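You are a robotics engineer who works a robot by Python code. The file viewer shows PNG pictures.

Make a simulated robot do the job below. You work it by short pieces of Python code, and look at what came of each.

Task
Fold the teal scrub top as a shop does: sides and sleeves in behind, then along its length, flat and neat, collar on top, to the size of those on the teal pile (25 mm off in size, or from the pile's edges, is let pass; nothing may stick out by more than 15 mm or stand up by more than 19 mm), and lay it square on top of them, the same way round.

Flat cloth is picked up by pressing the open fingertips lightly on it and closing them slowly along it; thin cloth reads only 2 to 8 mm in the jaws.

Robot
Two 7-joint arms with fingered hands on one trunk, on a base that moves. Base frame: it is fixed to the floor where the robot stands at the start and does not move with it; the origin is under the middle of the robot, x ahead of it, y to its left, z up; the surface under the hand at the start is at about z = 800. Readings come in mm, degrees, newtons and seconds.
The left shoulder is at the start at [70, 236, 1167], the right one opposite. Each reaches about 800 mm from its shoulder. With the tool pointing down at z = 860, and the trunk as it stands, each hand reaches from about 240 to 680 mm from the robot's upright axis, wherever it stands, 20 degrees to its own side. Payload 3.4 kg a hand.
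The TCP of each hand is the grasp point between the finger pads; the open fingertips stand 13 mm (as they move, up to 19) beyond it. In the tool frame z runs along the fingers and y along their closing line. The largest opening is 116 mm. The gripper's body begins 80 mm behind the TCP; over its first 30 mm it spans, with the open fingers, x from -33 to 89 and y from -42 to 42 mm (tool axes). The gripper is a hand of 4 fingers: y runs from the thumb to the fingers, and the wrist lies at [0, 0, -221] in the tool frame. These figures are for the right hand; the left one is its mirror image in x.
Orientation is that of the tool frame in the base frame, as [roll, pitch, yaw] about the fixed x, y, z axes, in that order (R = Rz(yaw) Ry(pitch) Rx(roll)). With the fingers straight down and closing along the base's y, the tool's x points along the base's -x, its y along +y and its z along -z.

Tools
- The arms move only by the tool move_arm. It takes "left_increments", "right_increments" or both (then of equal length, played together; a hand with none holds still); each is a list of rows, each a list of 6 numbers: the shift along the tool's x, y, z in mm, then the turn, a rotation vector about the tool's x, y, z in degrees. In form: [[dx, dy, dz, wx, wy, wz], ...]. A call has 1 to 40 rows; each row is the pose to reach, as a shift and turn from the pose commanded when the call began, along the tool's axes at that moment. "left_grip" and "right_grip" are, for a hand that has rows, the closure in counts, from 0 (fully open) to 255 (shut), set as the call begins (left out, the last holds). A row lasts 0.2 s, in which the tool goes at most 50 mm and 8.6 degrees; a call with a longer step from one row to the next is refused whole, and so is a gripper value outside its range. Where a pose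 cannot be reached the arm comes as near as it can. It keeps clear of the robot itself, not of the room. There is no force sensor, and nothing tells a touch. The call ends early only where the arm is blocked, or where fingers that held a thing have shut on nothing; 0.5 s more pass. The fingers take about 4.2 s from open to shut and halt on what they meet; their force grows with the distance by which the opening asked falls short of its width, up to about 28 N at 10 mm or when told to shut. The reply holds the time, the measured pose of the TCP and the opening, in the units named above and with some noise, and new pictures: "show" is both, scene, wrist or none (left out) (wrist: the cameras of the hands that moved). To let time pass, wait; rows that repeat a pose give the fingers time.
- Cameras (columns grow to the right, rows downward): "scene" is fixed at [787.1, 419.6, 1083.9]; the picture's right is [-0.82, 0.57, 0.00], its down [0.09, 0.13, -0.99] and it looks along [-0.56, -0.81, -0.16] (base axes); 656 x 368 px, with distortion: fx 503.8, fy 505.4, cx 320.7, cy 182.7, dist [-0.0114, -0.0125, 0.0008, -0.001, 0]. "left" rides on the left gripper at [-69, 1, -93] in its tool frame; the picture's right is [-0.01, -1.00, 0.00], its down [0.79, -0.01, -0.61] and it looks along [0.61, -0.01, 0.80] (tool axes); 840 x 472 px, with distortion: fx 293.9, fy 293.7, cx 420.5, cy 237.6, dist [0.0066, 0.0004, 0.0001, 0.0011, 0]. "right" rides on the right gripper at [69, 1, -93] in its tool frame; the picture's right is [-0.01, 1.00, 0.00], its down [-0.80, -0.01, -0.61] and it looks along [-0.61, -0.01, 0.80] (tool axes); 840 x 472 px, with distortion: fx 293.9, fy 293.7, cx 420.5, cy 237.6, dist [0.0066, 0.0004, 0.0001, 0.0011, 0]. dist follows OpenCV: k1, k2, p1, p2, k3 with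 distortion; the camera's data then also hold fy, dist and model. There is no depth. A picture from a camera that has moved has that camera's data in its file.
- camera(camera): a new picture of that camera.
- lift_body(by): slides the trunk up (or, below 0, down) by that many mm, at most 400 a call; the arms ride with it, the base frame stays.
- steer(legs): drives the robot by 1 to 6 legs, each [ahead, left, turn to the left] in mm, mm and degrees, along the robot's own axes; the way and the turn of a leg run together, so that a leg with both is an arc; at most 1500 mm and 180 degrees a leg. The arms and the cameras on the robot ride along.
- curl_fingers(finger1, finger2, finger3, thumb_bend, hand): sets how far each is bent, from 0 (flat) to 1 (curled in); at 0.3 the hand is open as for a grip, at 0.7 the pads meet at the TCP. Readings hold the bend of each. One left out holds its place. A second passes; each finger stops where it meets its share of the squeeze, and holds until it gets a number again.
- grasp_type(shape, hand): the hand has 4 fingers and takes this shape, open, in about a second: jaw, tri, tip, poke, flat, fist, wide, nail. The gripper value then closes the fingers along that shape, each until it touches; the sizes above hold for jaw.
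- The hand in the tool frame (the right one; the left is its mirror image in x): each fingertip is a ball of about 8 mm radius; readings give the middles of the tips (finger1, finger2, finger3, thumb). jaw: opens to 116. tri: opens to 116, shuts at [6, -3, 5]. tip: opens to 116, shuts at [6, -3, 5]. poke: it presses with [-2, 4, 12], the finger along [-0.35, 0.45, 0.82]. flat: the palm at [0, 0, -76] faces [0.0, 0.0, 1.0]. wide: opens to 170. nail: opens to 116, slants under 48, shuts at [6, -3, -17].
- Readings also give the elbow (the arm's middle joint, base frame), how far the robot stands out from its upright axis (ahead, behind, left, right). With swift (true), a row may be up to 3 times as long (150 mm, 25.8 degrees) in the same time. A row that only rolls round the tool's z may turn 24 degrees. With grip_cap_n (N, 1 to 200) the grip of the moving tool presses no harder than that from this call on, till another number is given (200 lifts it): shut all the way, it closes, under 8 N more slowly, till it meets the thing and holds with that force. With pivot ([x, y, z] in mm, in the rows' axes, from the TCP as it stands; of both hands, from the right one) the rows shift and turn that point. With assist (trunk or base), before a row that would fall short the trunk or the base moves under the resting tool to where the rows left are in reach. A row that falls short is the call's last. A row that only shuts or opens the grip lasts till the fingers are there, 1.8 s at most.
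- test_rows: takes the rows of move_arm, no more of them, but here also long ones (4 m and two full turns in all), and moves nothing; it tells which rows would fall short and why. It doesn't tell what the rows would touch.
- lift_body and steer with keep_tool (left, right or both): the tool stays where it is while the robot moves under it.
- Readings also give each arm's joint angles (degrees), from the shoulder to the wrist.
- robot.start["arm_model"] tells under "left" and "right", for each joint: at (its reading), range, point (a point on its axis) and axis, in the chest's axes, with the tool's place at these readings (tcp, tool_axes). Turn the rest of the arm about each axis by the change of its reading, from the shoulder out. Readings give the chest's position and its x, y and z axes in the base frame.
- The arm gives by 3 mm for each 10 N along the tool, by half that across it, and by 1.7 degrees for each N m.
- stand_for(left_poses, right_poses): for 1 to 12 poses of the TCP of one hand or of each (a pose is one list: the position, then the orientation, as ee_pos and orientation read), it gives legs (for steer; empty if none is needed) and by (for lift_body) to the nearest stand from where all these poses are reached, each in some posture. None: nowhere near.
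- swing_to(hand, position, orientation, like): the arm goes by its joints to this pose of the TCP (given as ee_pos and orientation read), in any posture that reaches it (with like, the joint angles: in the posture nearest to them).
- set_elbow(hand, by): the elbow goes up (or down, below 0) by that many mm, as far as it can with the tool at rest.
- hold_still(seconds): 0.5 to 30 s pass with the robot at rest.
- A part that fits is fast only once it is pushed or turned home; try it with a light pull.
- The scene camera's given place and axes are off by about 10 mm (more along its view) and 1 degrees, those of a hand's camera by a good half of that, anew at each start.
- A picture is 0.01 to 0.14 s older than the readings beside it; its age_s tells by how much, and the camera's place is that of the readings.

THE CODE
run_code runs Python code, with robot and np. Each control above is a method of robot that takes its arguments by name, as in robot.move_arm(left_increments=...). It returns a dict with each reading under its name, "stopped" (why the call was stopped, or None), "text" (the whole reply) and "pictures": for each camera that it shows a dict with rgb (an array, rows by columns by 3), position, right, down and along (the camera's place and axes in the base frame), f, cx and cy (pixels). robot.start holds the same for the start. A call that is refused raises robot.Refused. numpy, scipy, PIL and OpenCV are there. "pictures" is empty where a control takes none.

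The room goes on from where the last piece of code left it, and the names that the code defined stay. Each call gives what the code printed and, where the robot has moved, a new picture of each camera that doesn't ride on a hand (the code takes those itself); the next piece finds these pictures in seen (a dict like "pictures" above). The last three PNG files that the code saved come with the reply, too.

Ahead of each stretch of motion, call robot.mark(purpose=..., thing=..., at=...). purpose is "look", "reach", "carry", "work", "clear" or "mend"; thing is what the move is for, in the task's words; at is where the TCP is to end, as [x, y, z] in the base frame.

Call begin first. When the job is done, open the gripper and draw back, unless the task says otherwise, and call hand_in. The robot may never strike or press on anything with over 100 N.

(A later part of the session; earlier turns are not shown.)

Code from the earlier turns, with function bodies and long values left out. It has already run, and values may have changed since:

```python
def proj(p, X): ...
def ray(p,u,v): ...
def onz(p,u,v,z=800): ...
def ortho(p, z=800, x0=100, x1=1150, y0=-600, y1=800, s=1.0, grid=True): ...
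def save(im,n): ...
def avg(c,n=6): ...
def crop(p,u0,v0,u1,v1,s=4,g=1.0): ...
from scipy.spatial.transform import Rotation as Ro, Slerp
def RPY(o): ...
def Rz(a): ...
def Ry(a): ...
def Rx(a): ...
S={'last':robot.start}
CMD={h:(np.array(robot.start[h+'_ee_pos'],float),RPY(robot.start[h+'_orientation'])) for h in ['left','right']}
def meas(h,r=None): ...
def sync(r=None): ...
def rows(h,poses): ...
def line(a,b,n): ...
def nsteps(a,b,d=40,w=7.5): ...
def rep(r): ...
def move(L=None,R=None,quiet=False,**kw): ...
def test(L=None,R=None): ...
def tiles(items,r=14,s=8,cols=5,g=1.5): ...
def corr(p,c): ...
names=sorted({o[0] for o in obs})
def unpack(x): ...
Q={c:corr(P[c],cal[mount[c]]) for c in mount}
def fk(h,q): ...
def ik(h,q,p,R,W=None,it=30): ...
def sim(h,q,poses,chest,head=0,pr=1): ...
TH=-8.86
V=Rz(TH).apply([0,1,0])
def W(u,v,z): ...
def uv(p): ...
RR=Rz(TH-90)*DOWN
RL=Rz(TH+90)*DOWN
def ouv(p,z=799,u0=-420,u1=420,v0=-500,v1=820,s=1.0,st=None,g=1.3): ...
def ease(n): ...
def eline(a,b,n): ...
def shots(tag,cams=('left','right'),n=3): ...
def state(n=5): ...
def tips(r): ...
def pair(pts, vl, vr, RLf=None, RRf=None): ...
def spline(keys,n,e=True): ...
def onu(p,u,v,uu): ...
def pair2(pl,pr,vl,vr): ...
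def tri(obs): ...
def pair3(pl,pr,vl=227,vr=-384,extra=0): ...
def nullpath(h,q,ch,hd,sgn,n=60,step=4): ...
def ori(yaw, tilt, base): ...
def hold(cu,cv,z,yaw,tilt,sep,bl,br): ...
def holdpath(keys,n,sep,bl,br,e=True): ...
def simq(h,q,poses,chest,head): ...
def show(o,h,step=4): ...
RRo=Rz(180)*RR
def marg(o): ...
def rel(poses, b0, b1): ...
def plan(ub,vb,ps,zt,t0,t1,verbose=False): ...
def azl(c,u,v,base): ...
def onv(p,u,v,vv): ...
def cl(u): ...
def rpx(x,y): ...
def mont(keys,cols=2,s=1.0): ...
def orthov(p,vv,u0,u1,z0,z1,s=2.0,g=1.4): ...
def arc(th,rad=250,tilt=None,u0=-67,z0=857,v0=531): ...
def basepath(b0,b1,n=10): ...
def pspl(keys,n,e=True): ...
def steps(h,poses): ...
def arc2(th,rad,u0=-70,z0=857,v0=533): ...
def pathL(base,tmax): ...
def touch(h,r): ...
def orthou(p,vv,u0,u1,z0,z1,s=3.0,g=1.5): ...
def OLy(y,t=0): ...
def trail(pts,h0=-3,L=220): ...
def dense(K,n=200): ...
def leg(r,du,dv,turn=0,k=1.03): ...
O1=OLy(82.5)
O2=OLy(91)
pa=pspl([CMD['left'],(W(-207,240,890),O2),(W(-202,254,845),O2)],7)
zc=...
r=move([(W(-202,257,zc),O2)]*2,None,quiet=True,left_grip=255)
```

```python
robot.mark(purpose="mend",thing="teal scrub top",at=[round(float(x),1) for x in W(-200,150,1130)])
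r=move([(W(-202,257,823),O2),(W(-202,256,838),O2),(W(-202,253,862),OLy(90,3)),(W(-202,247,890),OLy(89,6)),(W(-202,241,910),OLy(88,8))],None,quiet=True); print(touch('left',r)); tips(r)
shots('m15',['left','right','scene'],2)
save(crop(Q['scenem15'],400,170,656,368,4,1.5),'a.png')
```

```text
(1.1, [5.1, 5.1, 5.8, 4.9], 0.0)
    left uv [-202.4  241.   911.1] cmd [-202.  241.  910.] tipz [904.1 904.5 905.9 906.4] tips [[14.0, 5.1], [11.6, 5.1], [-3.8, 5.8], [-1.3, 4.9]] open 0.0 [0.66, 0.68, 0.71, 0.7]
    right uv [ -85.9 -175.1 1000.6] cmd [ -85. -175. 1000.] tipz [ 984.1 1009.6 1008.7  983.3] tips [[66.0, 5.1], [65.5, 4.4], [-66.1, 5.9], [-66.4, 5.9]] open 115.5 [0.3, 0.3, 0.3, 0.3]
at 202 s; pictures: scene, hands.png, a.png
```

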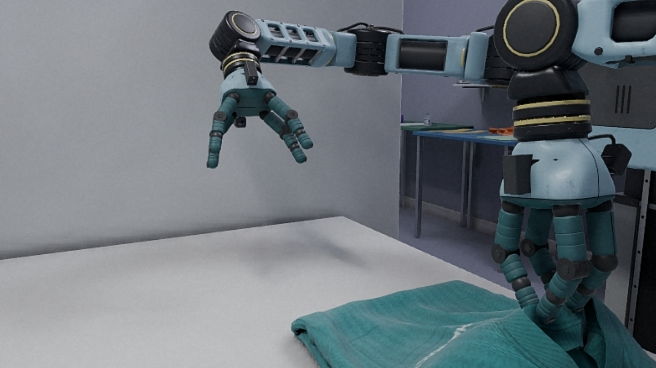

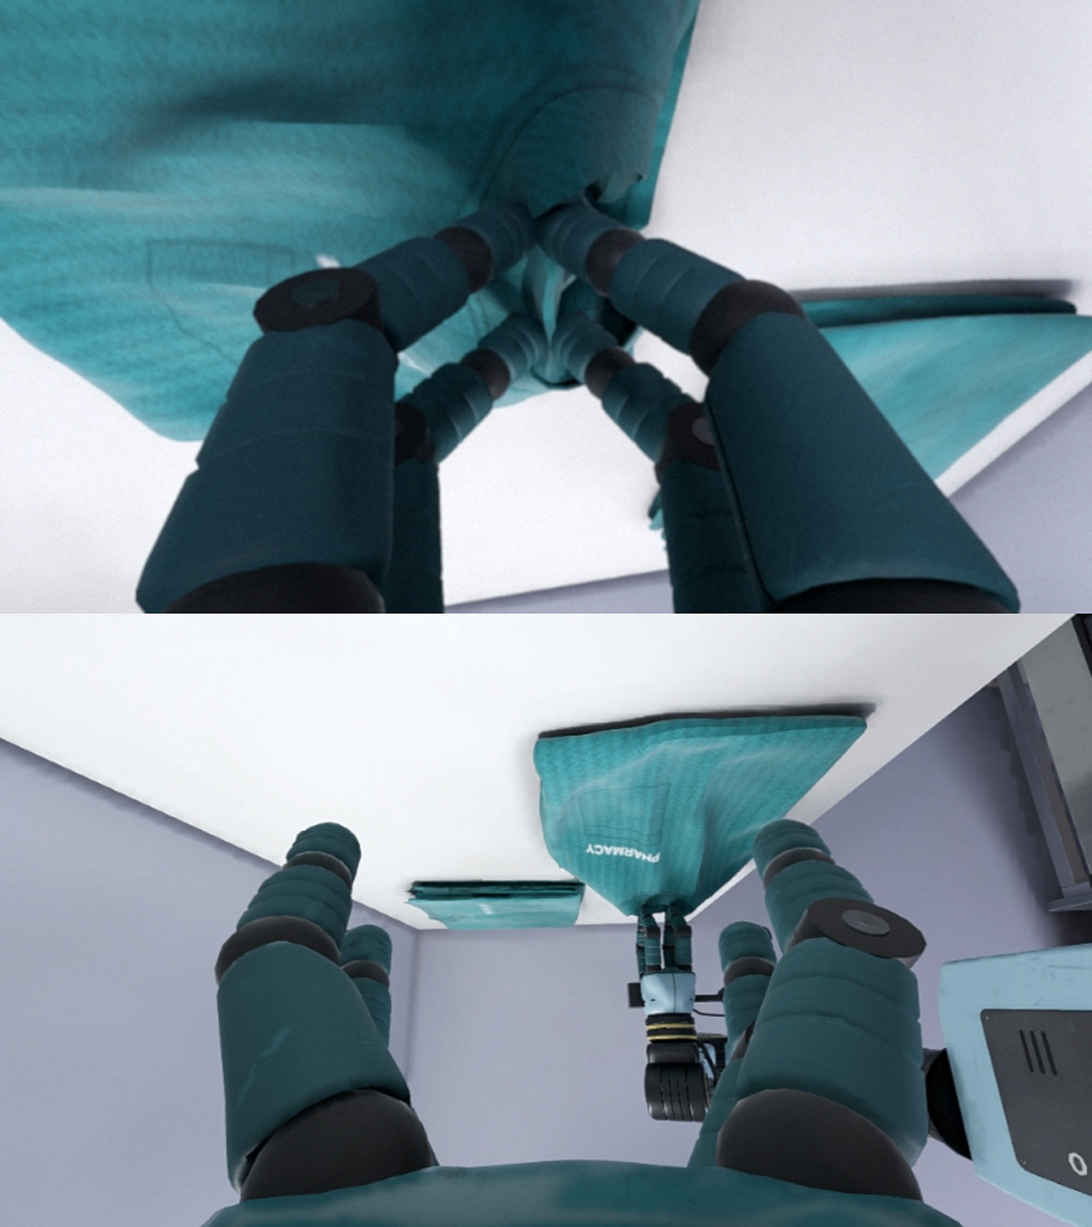

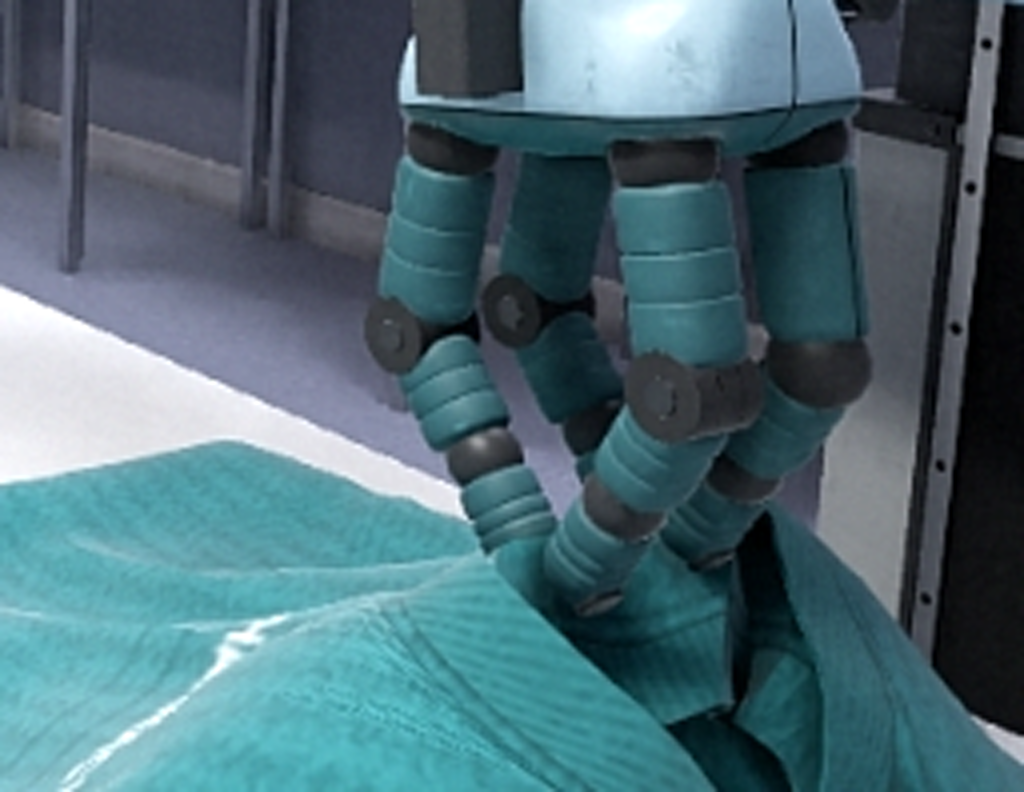

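```python
pa=pspl([CMD['left'],(W(-200,205,965),OLy(84,14)),(W(-198,170,1005),OLy(80,18))],5)
print(steps('left',pa),test(pa,None)['text'][:60])
r=move(pa,None,quiet=True); print(touch('left',r),r['left_joint angles'])
shots('m16',['left','right','scene'],2)
save(crop(Q['scenem16'],260,80,656,368,3,1.6),'a.png')
```

```text
(np.float64(29.4), 3.2) every row is in reach
left fingertips at the last pose, as n
(0.6, [5.1, 5.1, 5.8, 4.8], 0.0) [111.6, 37.8, -98.4, 114.6, -78.2, 104.8, 162.5]
at 204 s; pictures: scene, hands.png, a.png
```

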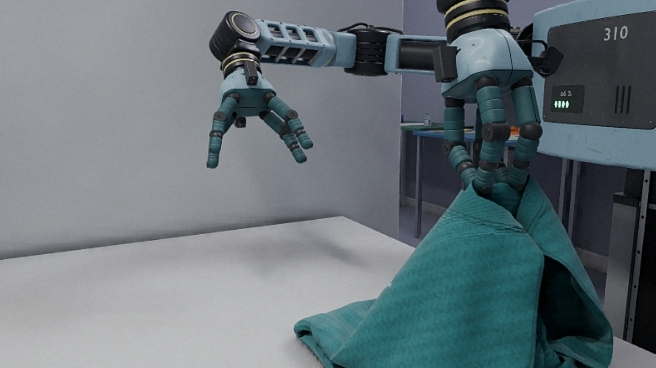

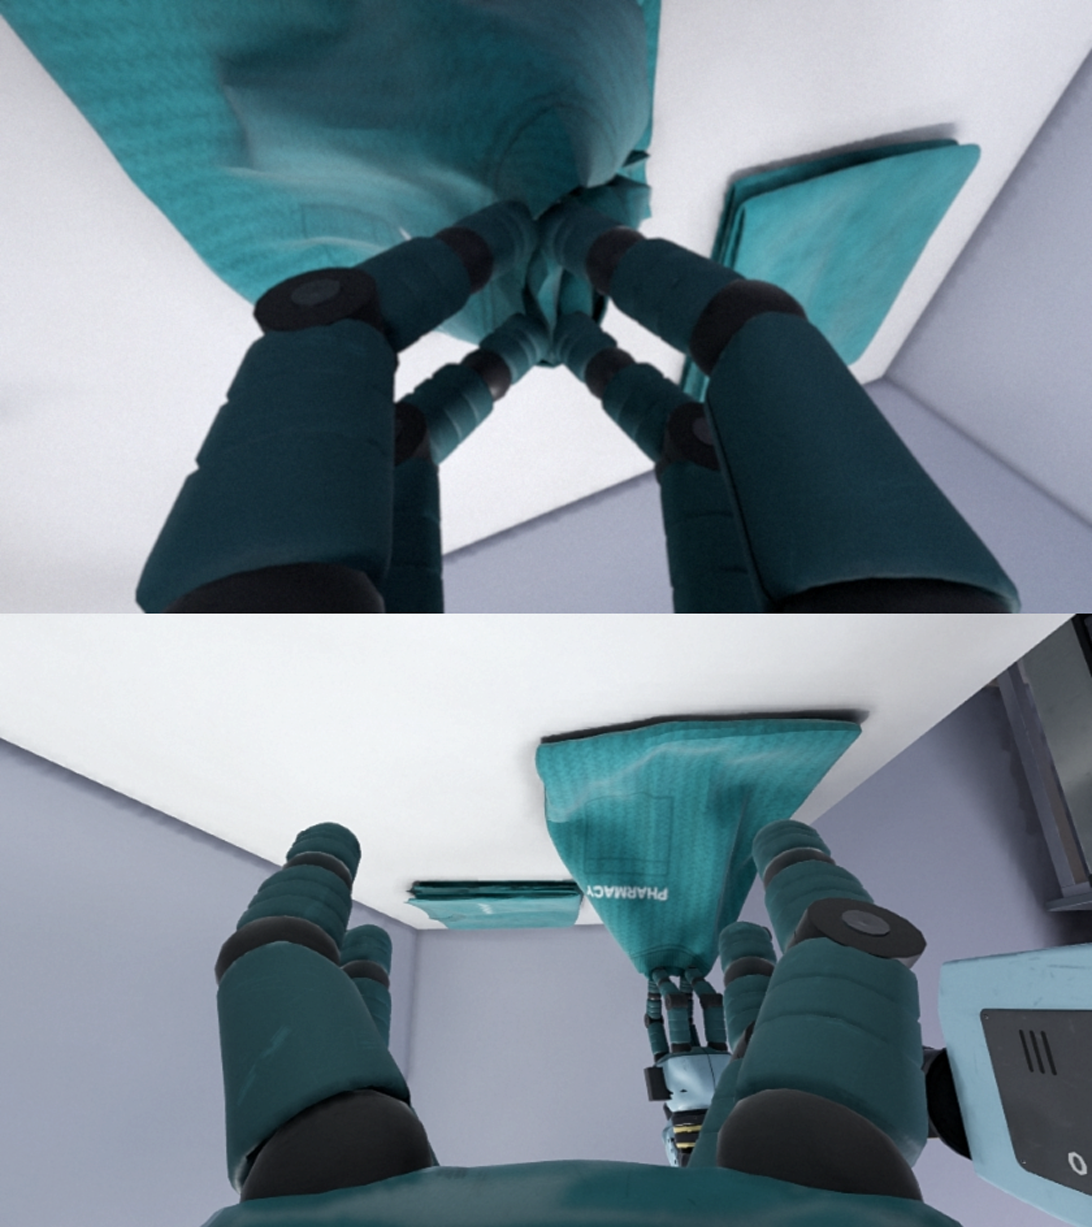

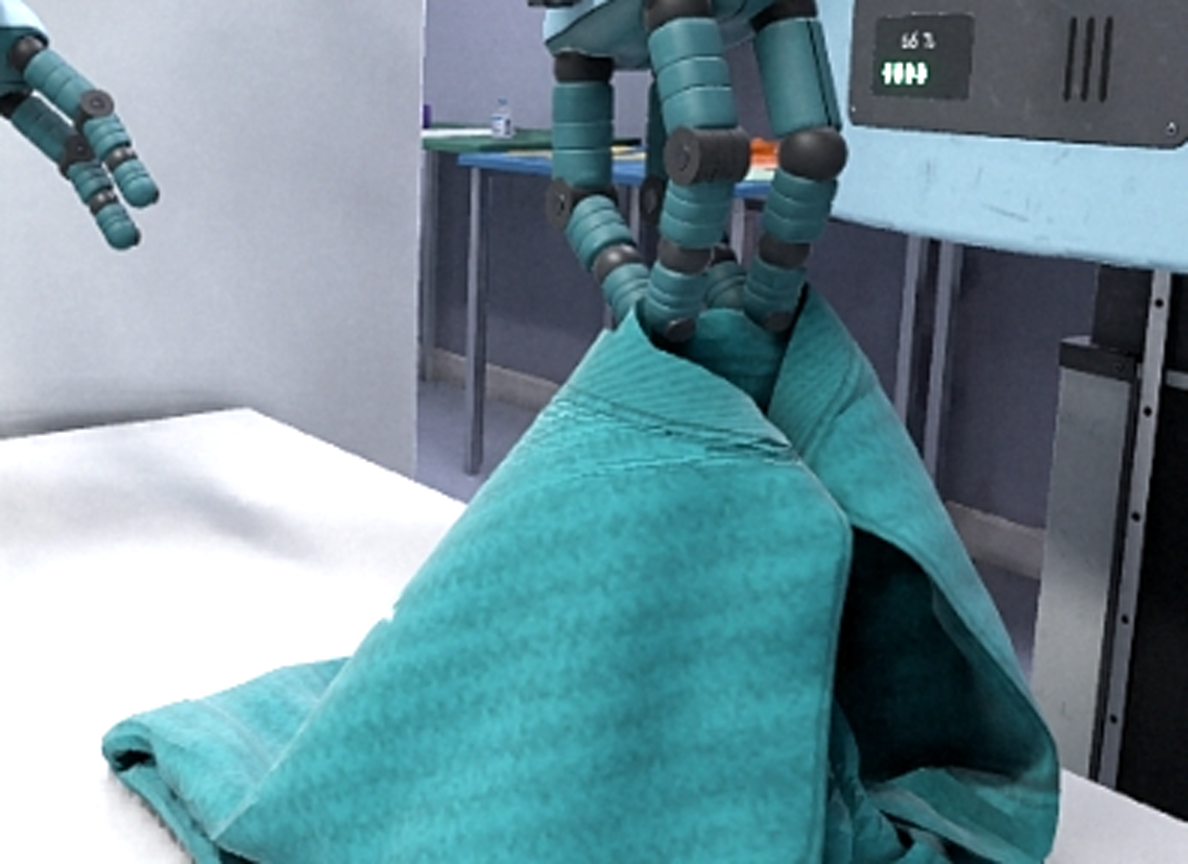

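```python
import linecache
save(mont(['scene16','scene17','scene18','scene19','scene20','scene21'],2,0.8),'a.png')
for k in range(3,24):
    a=Q['left%d'%k]; b=Q['right%d'%k]
    print(k,uv(np.array(a['position'])).round(),uv(np.array(b['position'])).round())
```

```text
3 [-144.  284.  936.] [-141. -321.  946.]
4 [-143.  283.  901.] [-139. -321.  912.]
5 [-143.  283.  901.] [-139. -321.  913.]
6 [-109.  283. 1030.] [-109. -321. 1041.]
7 [ -14.  289. 1147.] [ -17. -321. 1159.]
8 [-246.  289.  911.] [-246. -321.  923.]
9 [-227.  289.  950.] [-227. -321.  961.]
10 [  9. 286. 922.] [  10. -315.  934.]
11 [  8. 286. 902.] [  10. -315.  913.]
12 [-217.  292. 1120.] [-216. -315. 1133.]
13 [-369.  291. 1150.] [-369. -316. 1163.]
14 [ -92.  292. 1391.] [-100. -315. 1401.]
15 [-221.  291. 1274.] [-224. -315. 1299.]
16 [-335.  291. 1203.] [-335. -315. 1217.]
17 [-323.  292. 1121.] [-321. -315. 1134.]
18 [-232.  287. 1114.] [-266. -318. 1129.]
19 [-120.  280.  998.] [-160. -325. 1024.]
20 [-319.  291. 1132.] [-301. -315. 1143.]
21 [-131.  281. 1001.] [-163. -325. 1026.]
22 [-47. 276. 911.] [ -88. -330.  924.]
23 [-15. 274. 969.] [ -48. -332.  982.]
at 204 s; pictures: a.png
```

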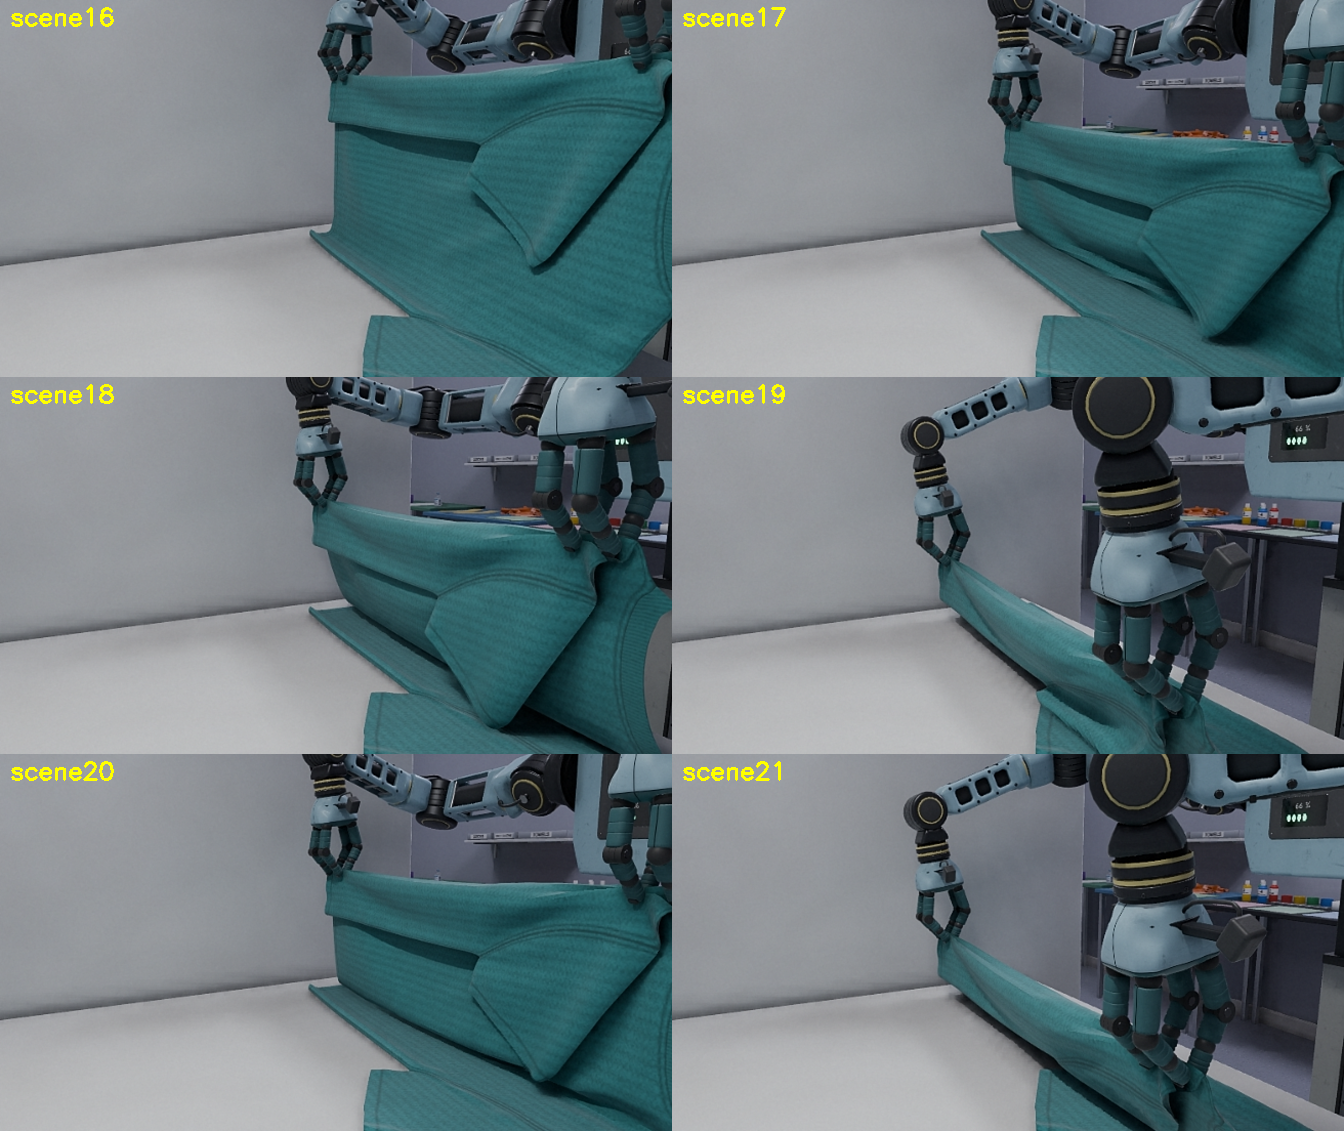

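```python
r=S['last']; qL=np.array(r['left_joint angles']); qR=np.array(r['right_joint angles']); ch=np.array(r['chest position']); hd=r['robot x, y, heading'][2]
def lean(az,t,yaw,base): # tool pointing t degrees off the vertical toward azimuth az, rolled as yaw
    ax=Rz(az).apply(-V); return Ro.from_rotvec(ax*np.radians(t))*Rz(yaw)*base
for yw_ in [60,45,30]:
  for tf in [45,58]:
    keys=[CMD['left'],(W(-200,50,1078),lean(80,5,70,RL)),(W(-205,-65,1082),lean(-85,18,(70+yw_)/2,RL)),(W(-210,-185,1005),lean(-85,36,yw_+3,RL)),(W(-212,-275,895),lean(-85,tf-3,yw_,RL)),(W(-212,-305,842),lean(-85,tf,yw_,RL))]
    pL=pspl(keys,22); o=simq('left',qL,pL,ch,hd); print(yw_,tf,steps('left',pL),round(max(x[1] for x in o)),marg(o).round(),o[-1][0].round(),o[-1][2].round(),o[-1][3].round())
for nm,O in [('RR',RR),('RRo',RRo)]:
  for tgt in [(-120,-370,1130),(-200,-380,1130)]:
    pR=pspl([CMD['right'],(W(*tgt),O)],22); o=simq('right',qR,pR,ch,hd); print(nm,tgt,steps('right',pR),round(max(x[1] for x in o)),marg(o).round(),o[-1][0].round(),min(x[2][1] for x in o).round(),o[-1][2].round())
```

```text
60 45 (np.float64(37.8), 6.2) 0 [57.  4. 49. 32. 66. 10. 11.] [ 73. -19. -98.  53. -97.  34. 140.] [-295.  140. 1064.] [-226. -149.  999.]
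60 58 (np.float64(37.8), 6.2) 0 [57. 11. 47. 32. 56. 10. 11.] [  69.  -12. -100.   60. -102.   17.  142.] [-286.  170. 1043.] [-228. -118.  959.]
45 45 (np.float64(39.0), 6.4) 0 [57.  4. 50. 33. 65. 10. 11.] [ 73. -19. -97.  53. -98.  34. 124.] [-296.  141. 1062.] [-226. -149.  999.]
45 58 (np.float64(39.0), 6.4) 0 [57. 11. 48. 33. 55. 10. 11.] [  69.  -12.  -99.   60. -103.   18.  126.] [-287.  170. 1040.] [-228. -118.  959.]
30 45 (np.float64(40.5), 6.7) 0 [57.  4. 50. 33. 64. 10. 11.] [ 72. -19. -97.  53. -99.  35. 109.] [-296.  141. 1060.] [-226. -149.  999.]
30 58 (np.float64(40.5), 6.7) 0 [57. 11. 49. 33. 55. 10. 11.] [  68.  -12.  -98.   60. -104.   19.  111.] [-288.  171. 1037.] [-228. -118.  959.]
Traceback (most recent call last):
  File "code109", line 10, in <module>
    pR=pspl([CMD['right'],(W(*tgt),O)],22); o=simq('right',qR,pR,ch,hd); print(nm,tgt,steps('right',pR),round(max(x[1] for x in o)),marg(o).round(),o[-1][0].round(),min(x[2][1] for x in o).round(),o[-1][2].round())
                           ~^^^^^^
  File "code10", line 30, in W
    def W(u,v,z): return O+u*U+v*V+np.array([0,0,z])
                         ~^~~~
TypeError: unsupported operand type(s) for +: 'scipy.spatial.transform._rotation.Rotation' and 'float'
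at 204 s; pictures: none, as the robot has not moved
```

```python
src=linecache.getlines('code10'); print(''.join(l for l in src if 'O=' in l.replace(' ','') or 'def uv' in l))
import builtins,types
used=set()
for k,v in list(globals().items()):
    if isinstance(v,types.FunctionType) and v.__code__.co_filename.startswith('code'):
        def names(c):
            s=set(c.co_names)
            for x in c.co_consts:
                if isinstance(x,types.CodeType): s|=names(x)
            return s
        used|={n_ for n_ in names(v.__code__) if n_ in globals() and not isinstance(globals()[n_],(types.FunctionType,types.ModuleType,type))}
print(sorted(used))
```

```text
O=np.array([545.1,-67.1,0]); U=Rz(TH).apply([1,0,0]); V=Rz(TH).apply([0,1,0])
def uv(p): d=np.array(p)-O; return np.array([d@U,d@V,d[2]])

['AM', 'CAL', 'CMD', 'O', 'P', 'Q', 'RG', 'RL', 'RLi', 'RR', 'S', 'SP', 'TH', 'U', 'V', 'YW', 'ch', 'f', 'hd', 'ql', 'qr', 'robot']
at 204 s; pictures: none, as the robot has not moved
```

```python
O=np.array([545.1,-67.1,0]); print(uv(CMD['left'][0]),uv(CMD['right'][0]))
for nm,Oo in [('RR',RR),('RRo',RRo),('RRo-t',lean(90,15,0,RRo))]:
  for tgt in [(-120,-370,1100),(-200,-380,1100)]:
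    pR=pspl([CMD['right'],(W(*tgt),Oo)],22); o=simq('right',qR,pR,ch,hd); print(nm,tgt,steps('right',pR),round(max(x[1] for x in o)),marg(o).round(),o[-1][0].round(),min(x[2][1] for x in o).round(),o[-1][2].round())
print(qR)
```

```text
[-198.  170. 1005.] [ -85. -175. 1000.]
RR (-120, -370, 1100) (np.float64(12.6), 9.9) 0 [43. 65. 27. 52. 32. 15. 15.] [ 126.   42. -120.   60.  115. -100.    5.] -425.0 [-418. -369. 1258.]
RR (-200, -380, 1100) (np.float64(14.5), 9.9) 0 [38. 71. 33. 41. 32. 10. 15.] [ 132.   61. -114.   85.  108. -105.   14.] -440.0 [-489. -422. 1234.]
RRo (-120, -370, 1100) (np.float64(12.6), 2.3) 0 [52. 67. 42. 58. 32.  9.  0.] [ 117.   45. -103.   60.  104. -106. -172.] -385.0 [-412. -377. 1233.]
RRo (-200, -380, 1100) (np.float64(14.5), 2.3) 0 [47. 69. 45. 59. 32.  6.  7.] [ 123.   63. -102.   85.  104. -109. -165.] -426.0 [-483. -426. 1217.]
RRo-t (-120, -370, 1100) (np.float64(12.6), 1.4) 0 [60. 67. 48. 46. 32.  0.  0.] [ 102.   44.  -73.   48.   95. -115. -172.] -388.0 [-395. -377. 1192.]
RRo-t (-200, -380, 1100) (np.float64(14.5), 1.4) 0 [52. 69. 49. 67. 32.  6.  2.] [ 118.   64.  -98.   76.  114. -109. -170.] -430.0 [-485. -430. 1205.]
[  97.1   46.2  -95.2   72.8  132.1  -76.1 -160.7]
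at 204 s; pictures: none, as the robot has not moved
```

```python
keys=[CMD['left'],(W(-200,50,1078),lean(80,5,72,RL)),(W(-205,-65,1082),lean(-85,18,68,RL)),(W(-210,-185,1005),lean(-85,36,68,RL)),(W(-212,-275,895),lean(-85,52,68,RL)),(W(-212,-305,848),lean(-85,55,68,RL))]
N=28
pL=pspl(keys,N); o=simq('left',qL,pL,ch,hd); print(steps('left',pL),round(max(x[1] for x in o)),marg(o).round())
pR0=pspl([CMD['right'],(W(-60,-335,1085),RR)],N,e=False); pp=pspl([CMD['right'],(W(-60,-335,1085),RR)],14); pp=pp+[pp[-1]]*(N-14)
pR=[(a[0],b[1]) for a,b in zip(pp,pR0)]
o=simq('right',qR,pR,ch,hd); print(steps('right',pR),round(max(x[1] for x in o)),marg(o).round(),o[-1][0].round(),min(x[2][1] for x in o).round(),min(x[3][1] for x in o).round())
print(test(pL,pR)['text'][:300])
```

```text
(np.float64(29.3), 4.8) 0 [56. 10. 48. 32. 59. 10. 10.]
(np.float64(16.3), 6.3) 0 [47. 47. 25. 33. 32. 16. 17.] [ 117.   24. -122.   35.  120.  -99.   -1.] -410.0 -401.0
every row is in reach
left fingertips at the last pose, as now bent (base frame): [[265.0, -340.0, 848.0], [299.0, -351.0, 860.0], [306.0, -345.0, 849.0], [272.0, -333.0, 837.0]]
right fingertips at the last pose, as now bent (base frame): [[501.0, -381.0, 1080.0], [495.0, -419.0, 1080.0], [365.0, -
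at 207 s; pictures: scene
```

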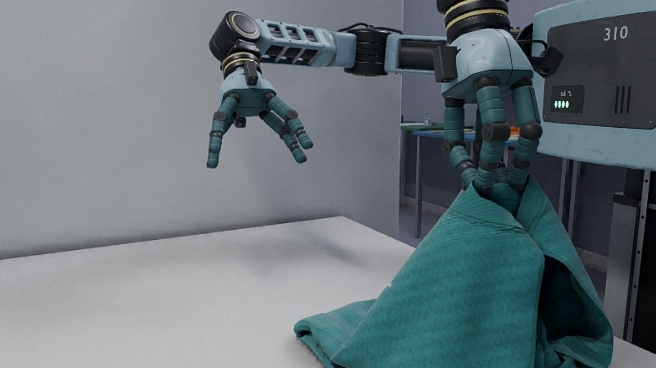

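```python
robot.mark(purpose="mend",thing="teal scrub top",at=[round(float(x),1) for x in W(-212,-308,868)])
keys[-2]=(W(-212,-268,910),lean(-85,48,68,RL)); keys[-1]=(W(-212,-308,868),lean(-85,52,68,RL))
pL=pspl(keys,N); tt=test(pL,pR)['text']; print(tt[:30],steps('left',pL))
if tt.startswith('every row'):
    r=move(pL,pR,quiet=True,right_grip=165); tips(r); print(r['left_joint angles'],r['right_joint angles'],uv(np.array(r['right_elbow'])))
    shots('m17',['left','right','scene'],2)
    save(crop(Q['scenem17'],200,120,656,368,3,1.6),'a.png')
```

```text
every row is in reach
left fin (np.float64(28.6), 4.7)
    left uv [-212.5 -309.8  867.7] cmd [-212. -308.  868.] tipz [866.8 879.4 868.2 858.4] tips [[13.5, 5.9], [11.6, 5.1], [-3.8, 5.8], [0.5, 4.3]] open 0.0 [0.65, 0.68, 0.71, 0.7]
    right uv [ -60.4 -336.4 1085. ] cmd [ -60. -335. 1085.] tipz [1081.1 1080.6 1081.3 1080.9] tips [[29.2, 4.0], [27.4, 4.4], [-28.5, 3.6], [-27.1, 4.1]] open 41.4 [0.56, 0.56, 0.56, 0.56]
[80.2, -15.1, -105.2, 61.3, -94.5, 22.5, 155.3] [116.8, 26.3, -117.4, 38.1, 116.2, -99.8, 0.6] [-361.4684034  -311.28799101 1244.        ]
at 214 s; pictures: scene, hands.png, a.png
```

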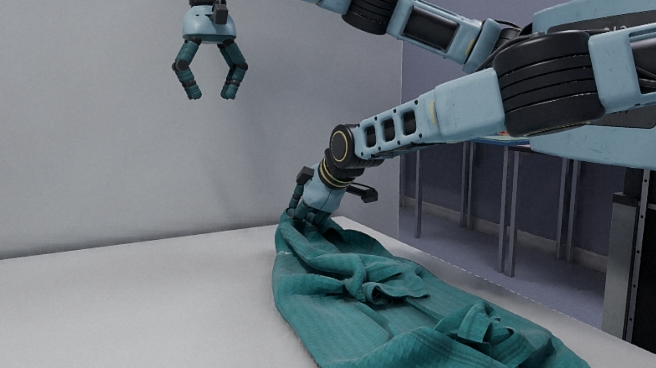

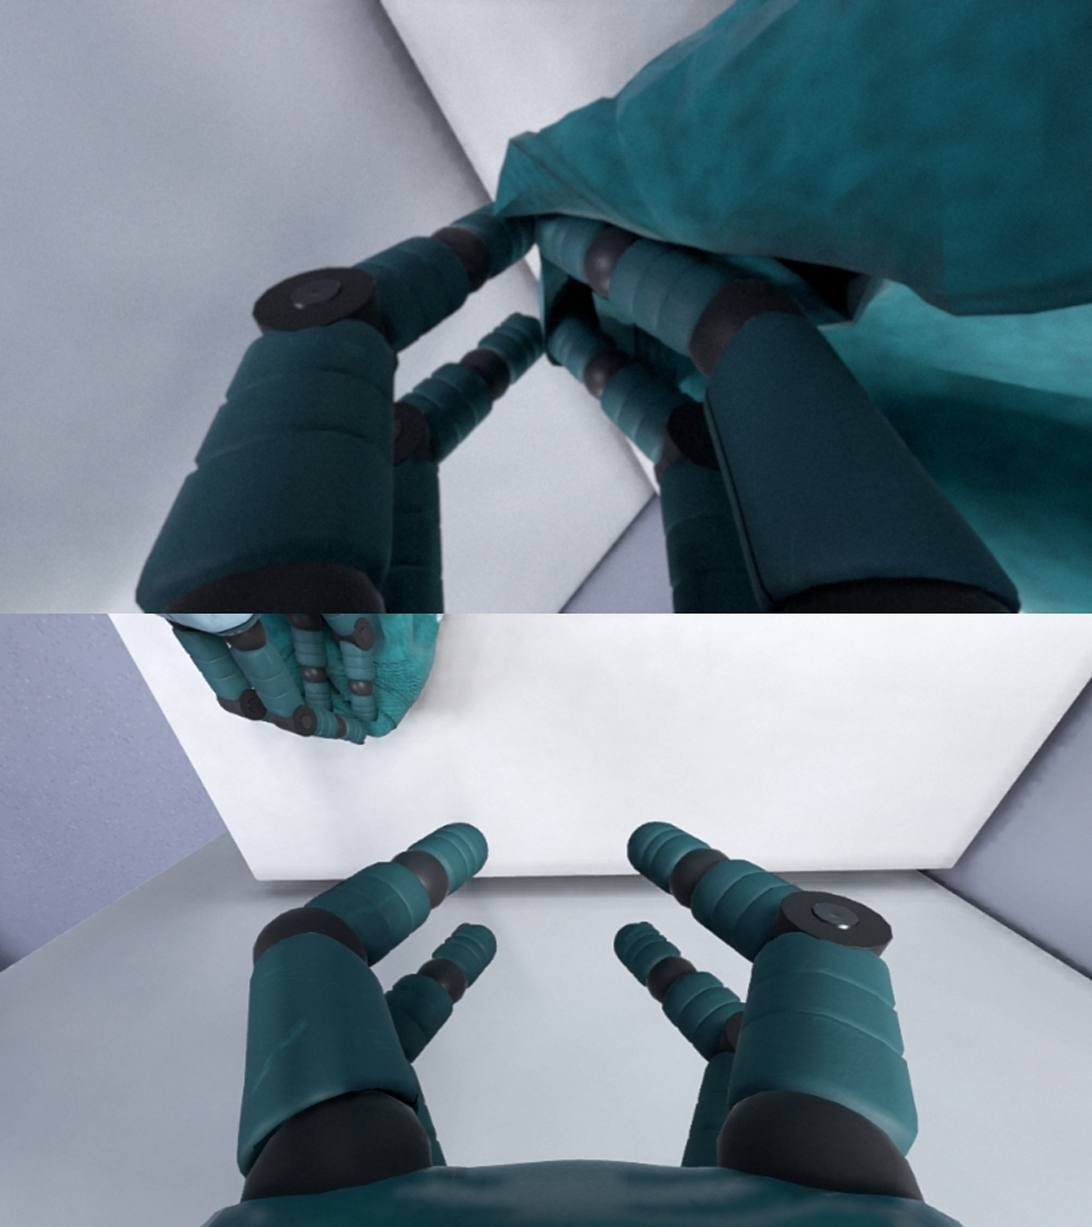

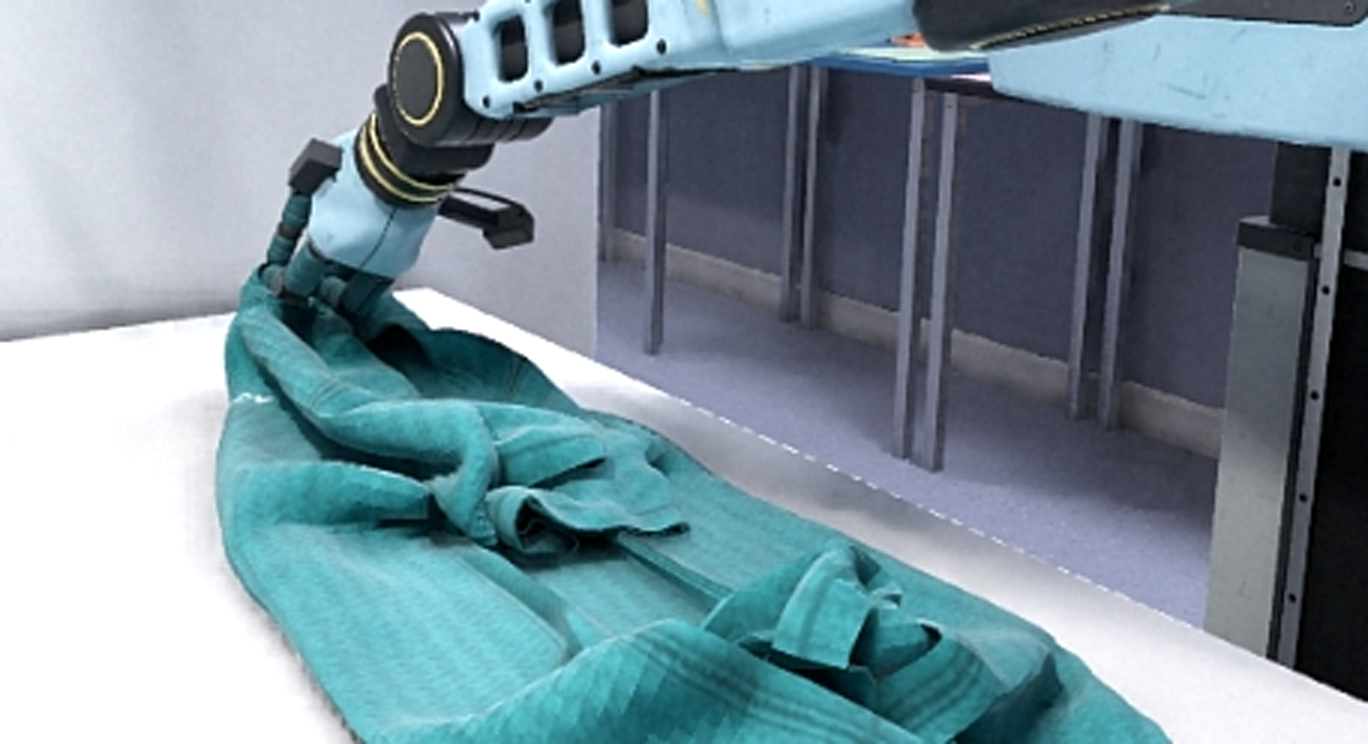

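```python
Oe=CMD['left'][1]
r=move([(W(-212,-310,866),Oe)],None,quiet=True,left_grip=165); print(touch('left',r))
robot.mark(purpose="mend",thing="teal scrub top",at=[round(float(x),1) for x in W(-250,200,830)])
r=S['last']; qL=np.array(r['left_joint angles']); qR=np.array(r['right_joint angles'])
pL=pspl([CMD['left'],(W(-212,-295,925),lean(-85,46,66,RL)),(W(-212,-150,1020),lean(-85,25,45,RL)),(W(-205,190,1040),lean(90,14,0,RL))],22)
pR=[CMD['right']]*9+pspl([CMD['right'],(W(-190,-150,1030),lean(90,8,0,RR))],13)
o=simq('left',qL,pL,ch,hd); print(steps('left',pL),round(max(x[1] for x in o)),marg(o).round())
o=simq('right',qR,pR,ch,hd); print(steps('right',pR),round(max(x[1] for x in o)),marg(o).round(),min(x[2][1] for x in o).round())
print([round(np.linalg.norm(a[0]-b[0])) for a,b in zip(pL,pR)])
tt=test(pL,pR)['text']; print(tt[:30])
if tt.startswith('every row'):
    r=move(pL,pR,quiet=True); tips(r); print(r['left_joint angles'],r['right_joint angles'],uv(np.array(r['right_elbow'])))
    shots('m18',['left','right','scene'],3)
    save(ouv(Q['leftm18'],815,-420,20,-360,330,1.8,g=1.5),'a.png')
```

```text
(-0.3, [4.8, 4.7, 3.9, 5.6], 40.7)
(np.float64(34.0), 5.7) 0 [56.  8. 43. 30. 72.  8. 18.]
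(np.float64(22.3), 0.8) 0 [ 44.  48.  30.  33.  43.  15. 128.] -375.0
[255, 241, 228, 217, 209, 206, 210, 223, 241, 251, 259, 267, 275, 282, 289, 296, 303, 310, 318, 326, 333, 340]
every row is in reach
left fin
    left uv [-206.3  190.8 1040.6] cmd [-205.  190. 1040.] tipz [1040.5 1031.5 1032.2 1039.7] tips [[28.1, 5.1], [28.3, 4.7], [-29.2, 3.9], [-29.1, 5.6]] open 41.0 [0.56, 0.56, 0.56, 0.56]
    right uv [-191.1 -150.  1030.3] cmd [-190. -150. 1030.] tipz [1028.9 1023.2 1024.1 1029. ] tips [[29.2, 4.0], [27.4, 4.4], [-28.5, 3.6], [-27.1, 4.1]] open 41.4 [0.56, 0.56, 0.56, 0.56]
[119.1, 43.8, -100.2, 114.8, -70.1, 104.3, 76.8] [128.5, 43.7, -117.3, 103.7, 122.2, -79.5, 43.5] [-428.55247115 -374.37307525 1264.        ]
at 221 s; pictures: scene, hands.png, a.png
```

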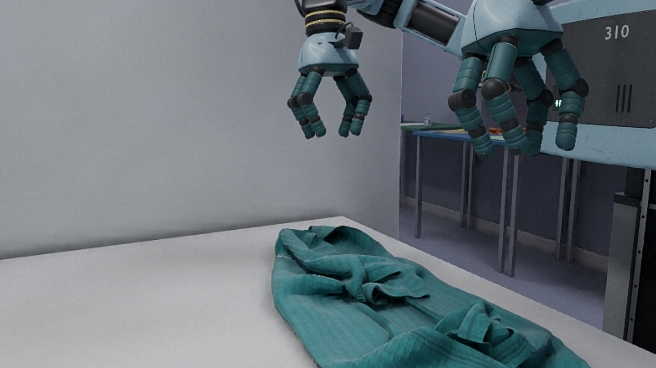

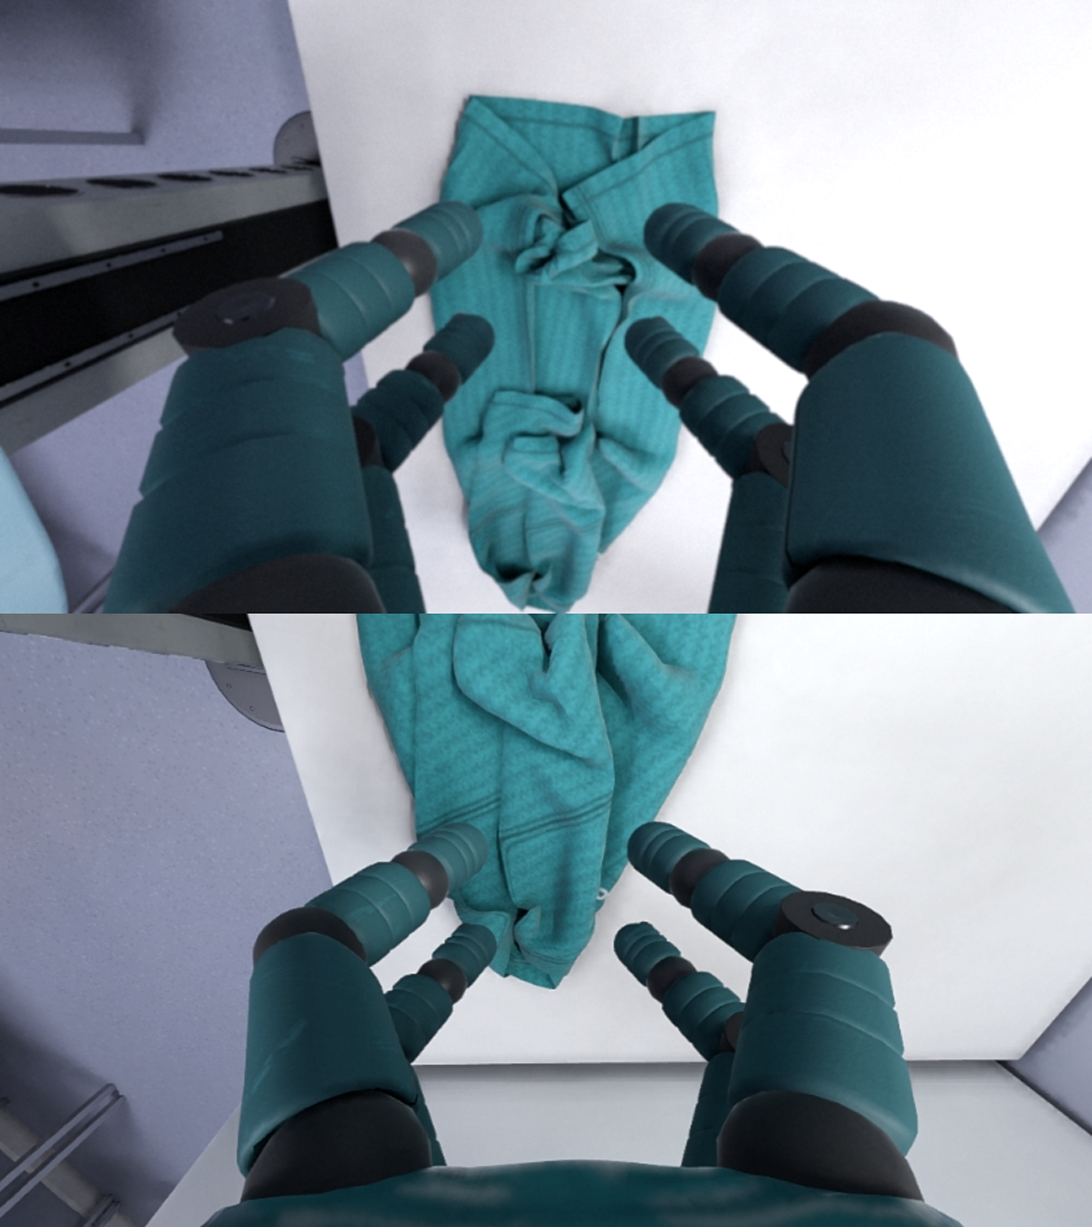

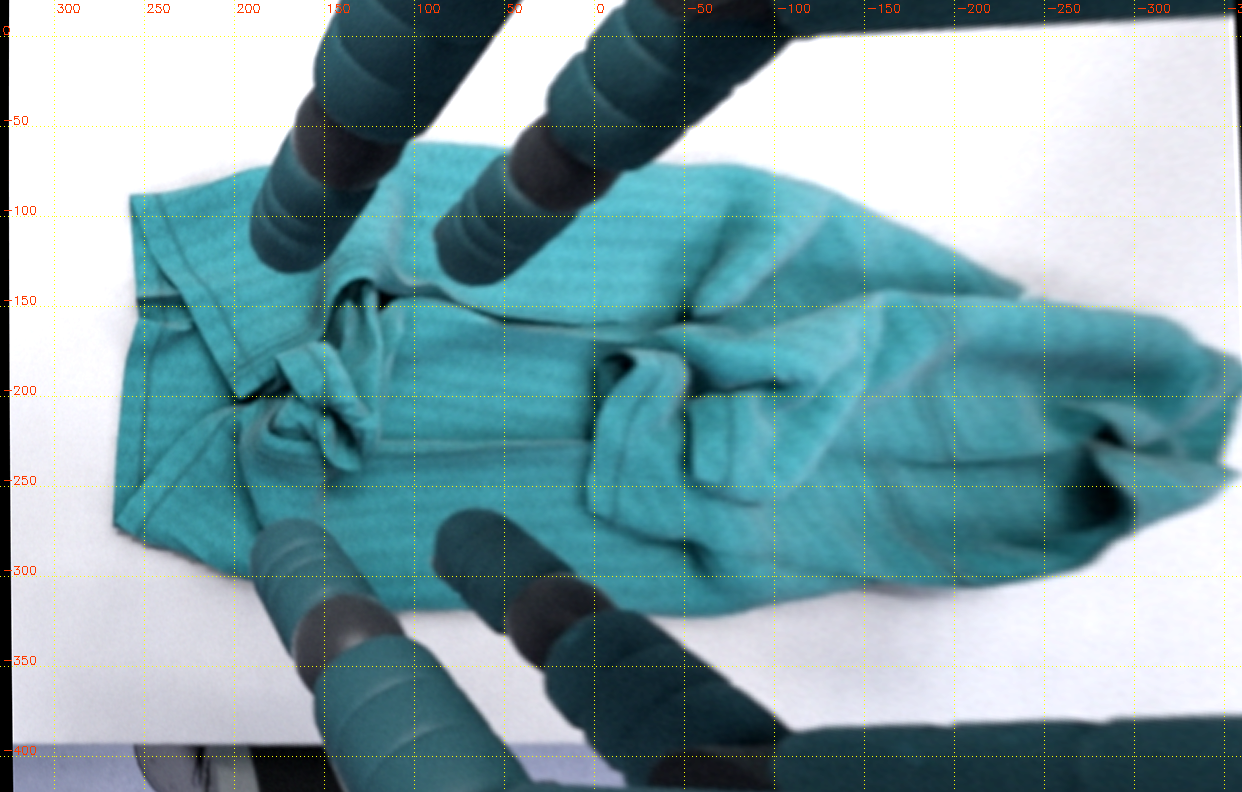

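```python
save(ouv(Q['rightm18'],825,-340,-100,-380,-60,3.5,g=1.4),'a.png')
save(ouv(Q['leftm18'],810,-340,-60,90,290,4,g=1.4),'b.png')
r=S['last']; qL=np.array(r['left_joint angles']); qR=np.array(r['right_joint angles'])
pL=pspl([CMD['left'],(W(-255,205,900),Rz(-47)*RL)],10); pR=pspl([CMD['right'],(W(-262,-245,925),Rz(66)*RR)],10)
o=simq('left',qL,pL,ch,hd); print(steps('left',pL),round(max(x[1] for x in o)),marg(o).round())
o=simq('right',qR,pR,ch,hd); print(steps('right',pR),round(max(x[1] for x in o)),marg(o).round(),min(x[2][1] for x in o).round(),o[-1][2].round())
```

```text
(np.float64(18.5), 6.1) 0 [52. 67. 39.  9. 74. 12. 98.]
(np.float64(19.7), 8.2) 0 [ 42.  68.  22.  20.  43.  35. 133.] -435.0 [-495. -435. 1198.]
at 221 s; pictures: a.png, b.png
```

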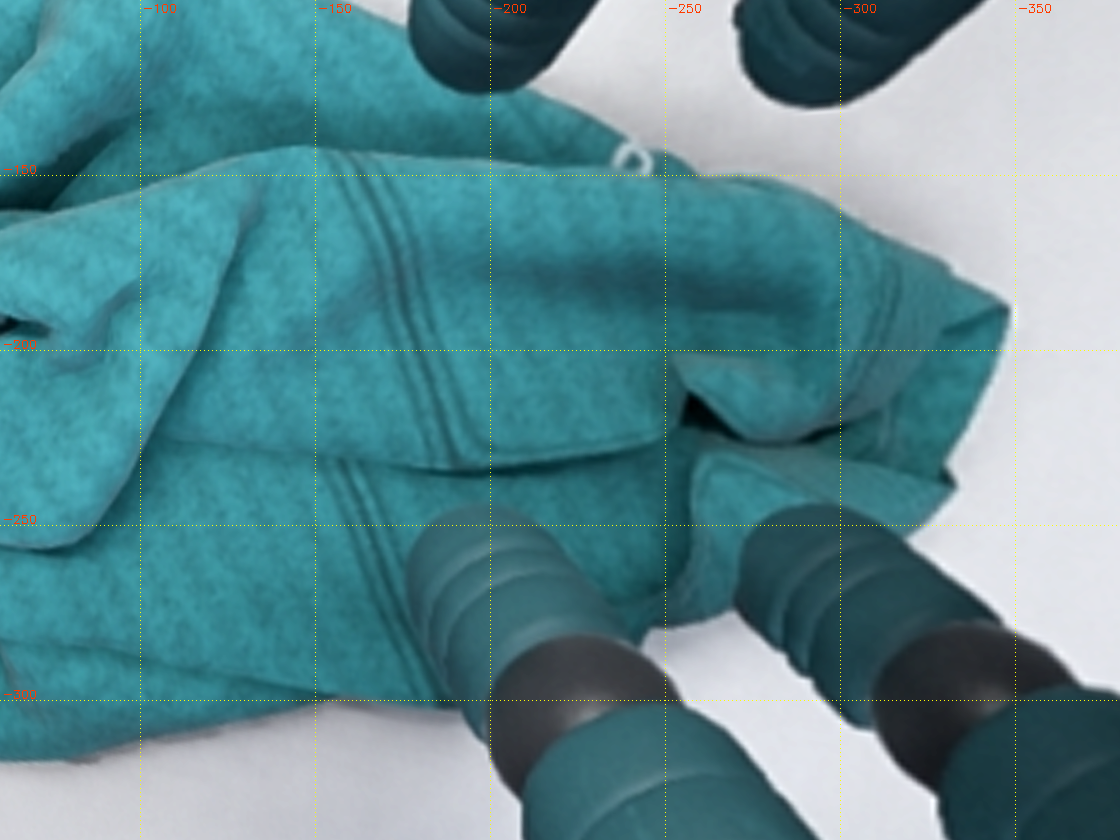

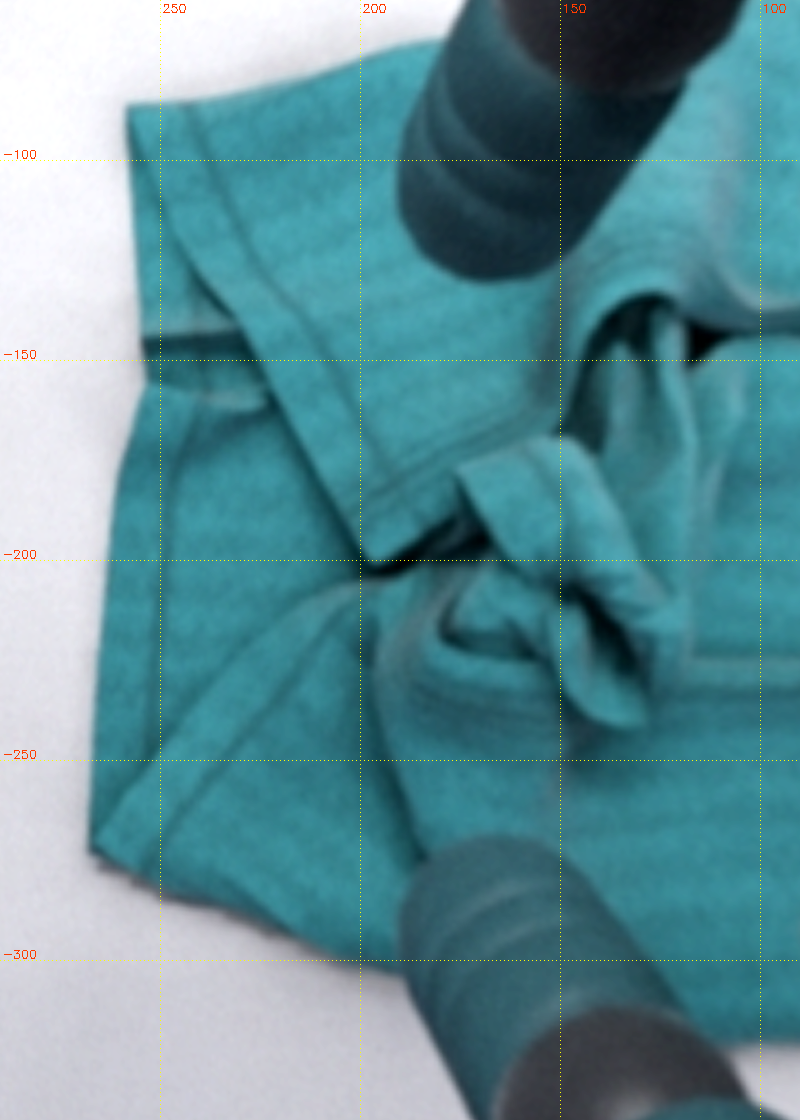

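```python
def two(keys,n,vl=241,vr=-370):
    pts=spline(keys,n)
    return [(W(p[0],vl,p[1]),ori(0,p[2],RL)) for p in pts],[(W(p[0],vr,p[1]),ori(0,p[2],RR)) for p in pts]
for bu,bv,c0,c1 in [(-630,105,1140,1240),(-610,115,1140,1300),(-630,115,1140,1200)]:
    b0=(W(bu,bv,c0),TH); b1=(W(bu,bv,c1),TH); q={'left':qL.copy(),'right':qR.copy()}
    for c_,hh_ in basepath((ch,hd),b0):
        for h in q: q[h]=simq(h,q[h],[CMD[h]],c_,hh_)[0][0]
    A={'left':pspl([CMD['left'],(W(-258,208,900),Rz(-47)*RL),(W(-262,212,818),Rz(-47)*RL)],12),'right':pspl([CMD['right'],(W(-262,-226,925),Rz(66)*RR),(W(-265,-226,822),Rz(66)*RR)],12)}
    B={'left':pspl([A['left'][-1],(W(-250,230,930),RL),(W(-150,241,1100),ori(0,10,RL))],12),'right':pspl([A['right'][-1],(W(-250,-320,930),RR),(W(-150,-370,1100),ori(0,10,RR))],12)}
    Ls,Rs=two([(-150,1100+c1-c0,10),(-60,1345,32),(-105,1283,28),(-188,1197,18),(-300,1143,8),(-352,1092,2),(-362,1072,0),(-326,1037,-4),(-243,968,-8),(-146,917,-8),(-45,822,0)],44)
    print('base',bu,bv,c0,c1)
    for h,C in [('left',Ls),('right',Rs)]:
        o1=simq(h,q[h],A[h]+B[h],b0[0],b0[1]); o2=simq(h,o1[-1][0],C,b1[0],b1[1])
        print(' ',h,round(max(x[1] for x in o1)),marg(o1).round(),min(x[2][1] for x in o1).round(),'|',round(max(x[1] for x in o2)),marg(o2).round(),min(x[2][1] for x in o2).round())
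```

```text
base -630 105 1140 1240
  left 0 [54. 46. 36. 21. 65. 14. 97.] 425.0 | 4 [44. 32. 41.  0. 76. 17. 82.] 360.0
  right 0 [ 32.  54.   8.  18.  48.  16. 136.] -405.0 | 142 [ 23.  29.  15.   9.  34.   0. 152.] -405.0
base -610 115 1140 1300
  left 0 [54. 46. 36. 18. 64. 14. 92.] 432.0 | 29 [48. 28. 37.  0. 73. 18. 74.] 346.0
  right 0 [ 30.  48.   6.  15.  49.  14. 136.] -395.0 | 146 [ 29.  19.   0.   9.  27.   3. 149.] -395.0
base -630 115 1140 1200
  left 0 [54. 44. 37. 22. 66. 14. 95.] 426.0 | 0 [41. 35. 41.  3. 78. 15. 82.] 383.0
  right 0 [ 32.  54.   8.  19.  48.  16. 138.] -395.0 | 13 [ 19.  34.  29.   4.  46.   0. 144.] -395.0
at 221 s; pictures: none, as the robot has not moved
```

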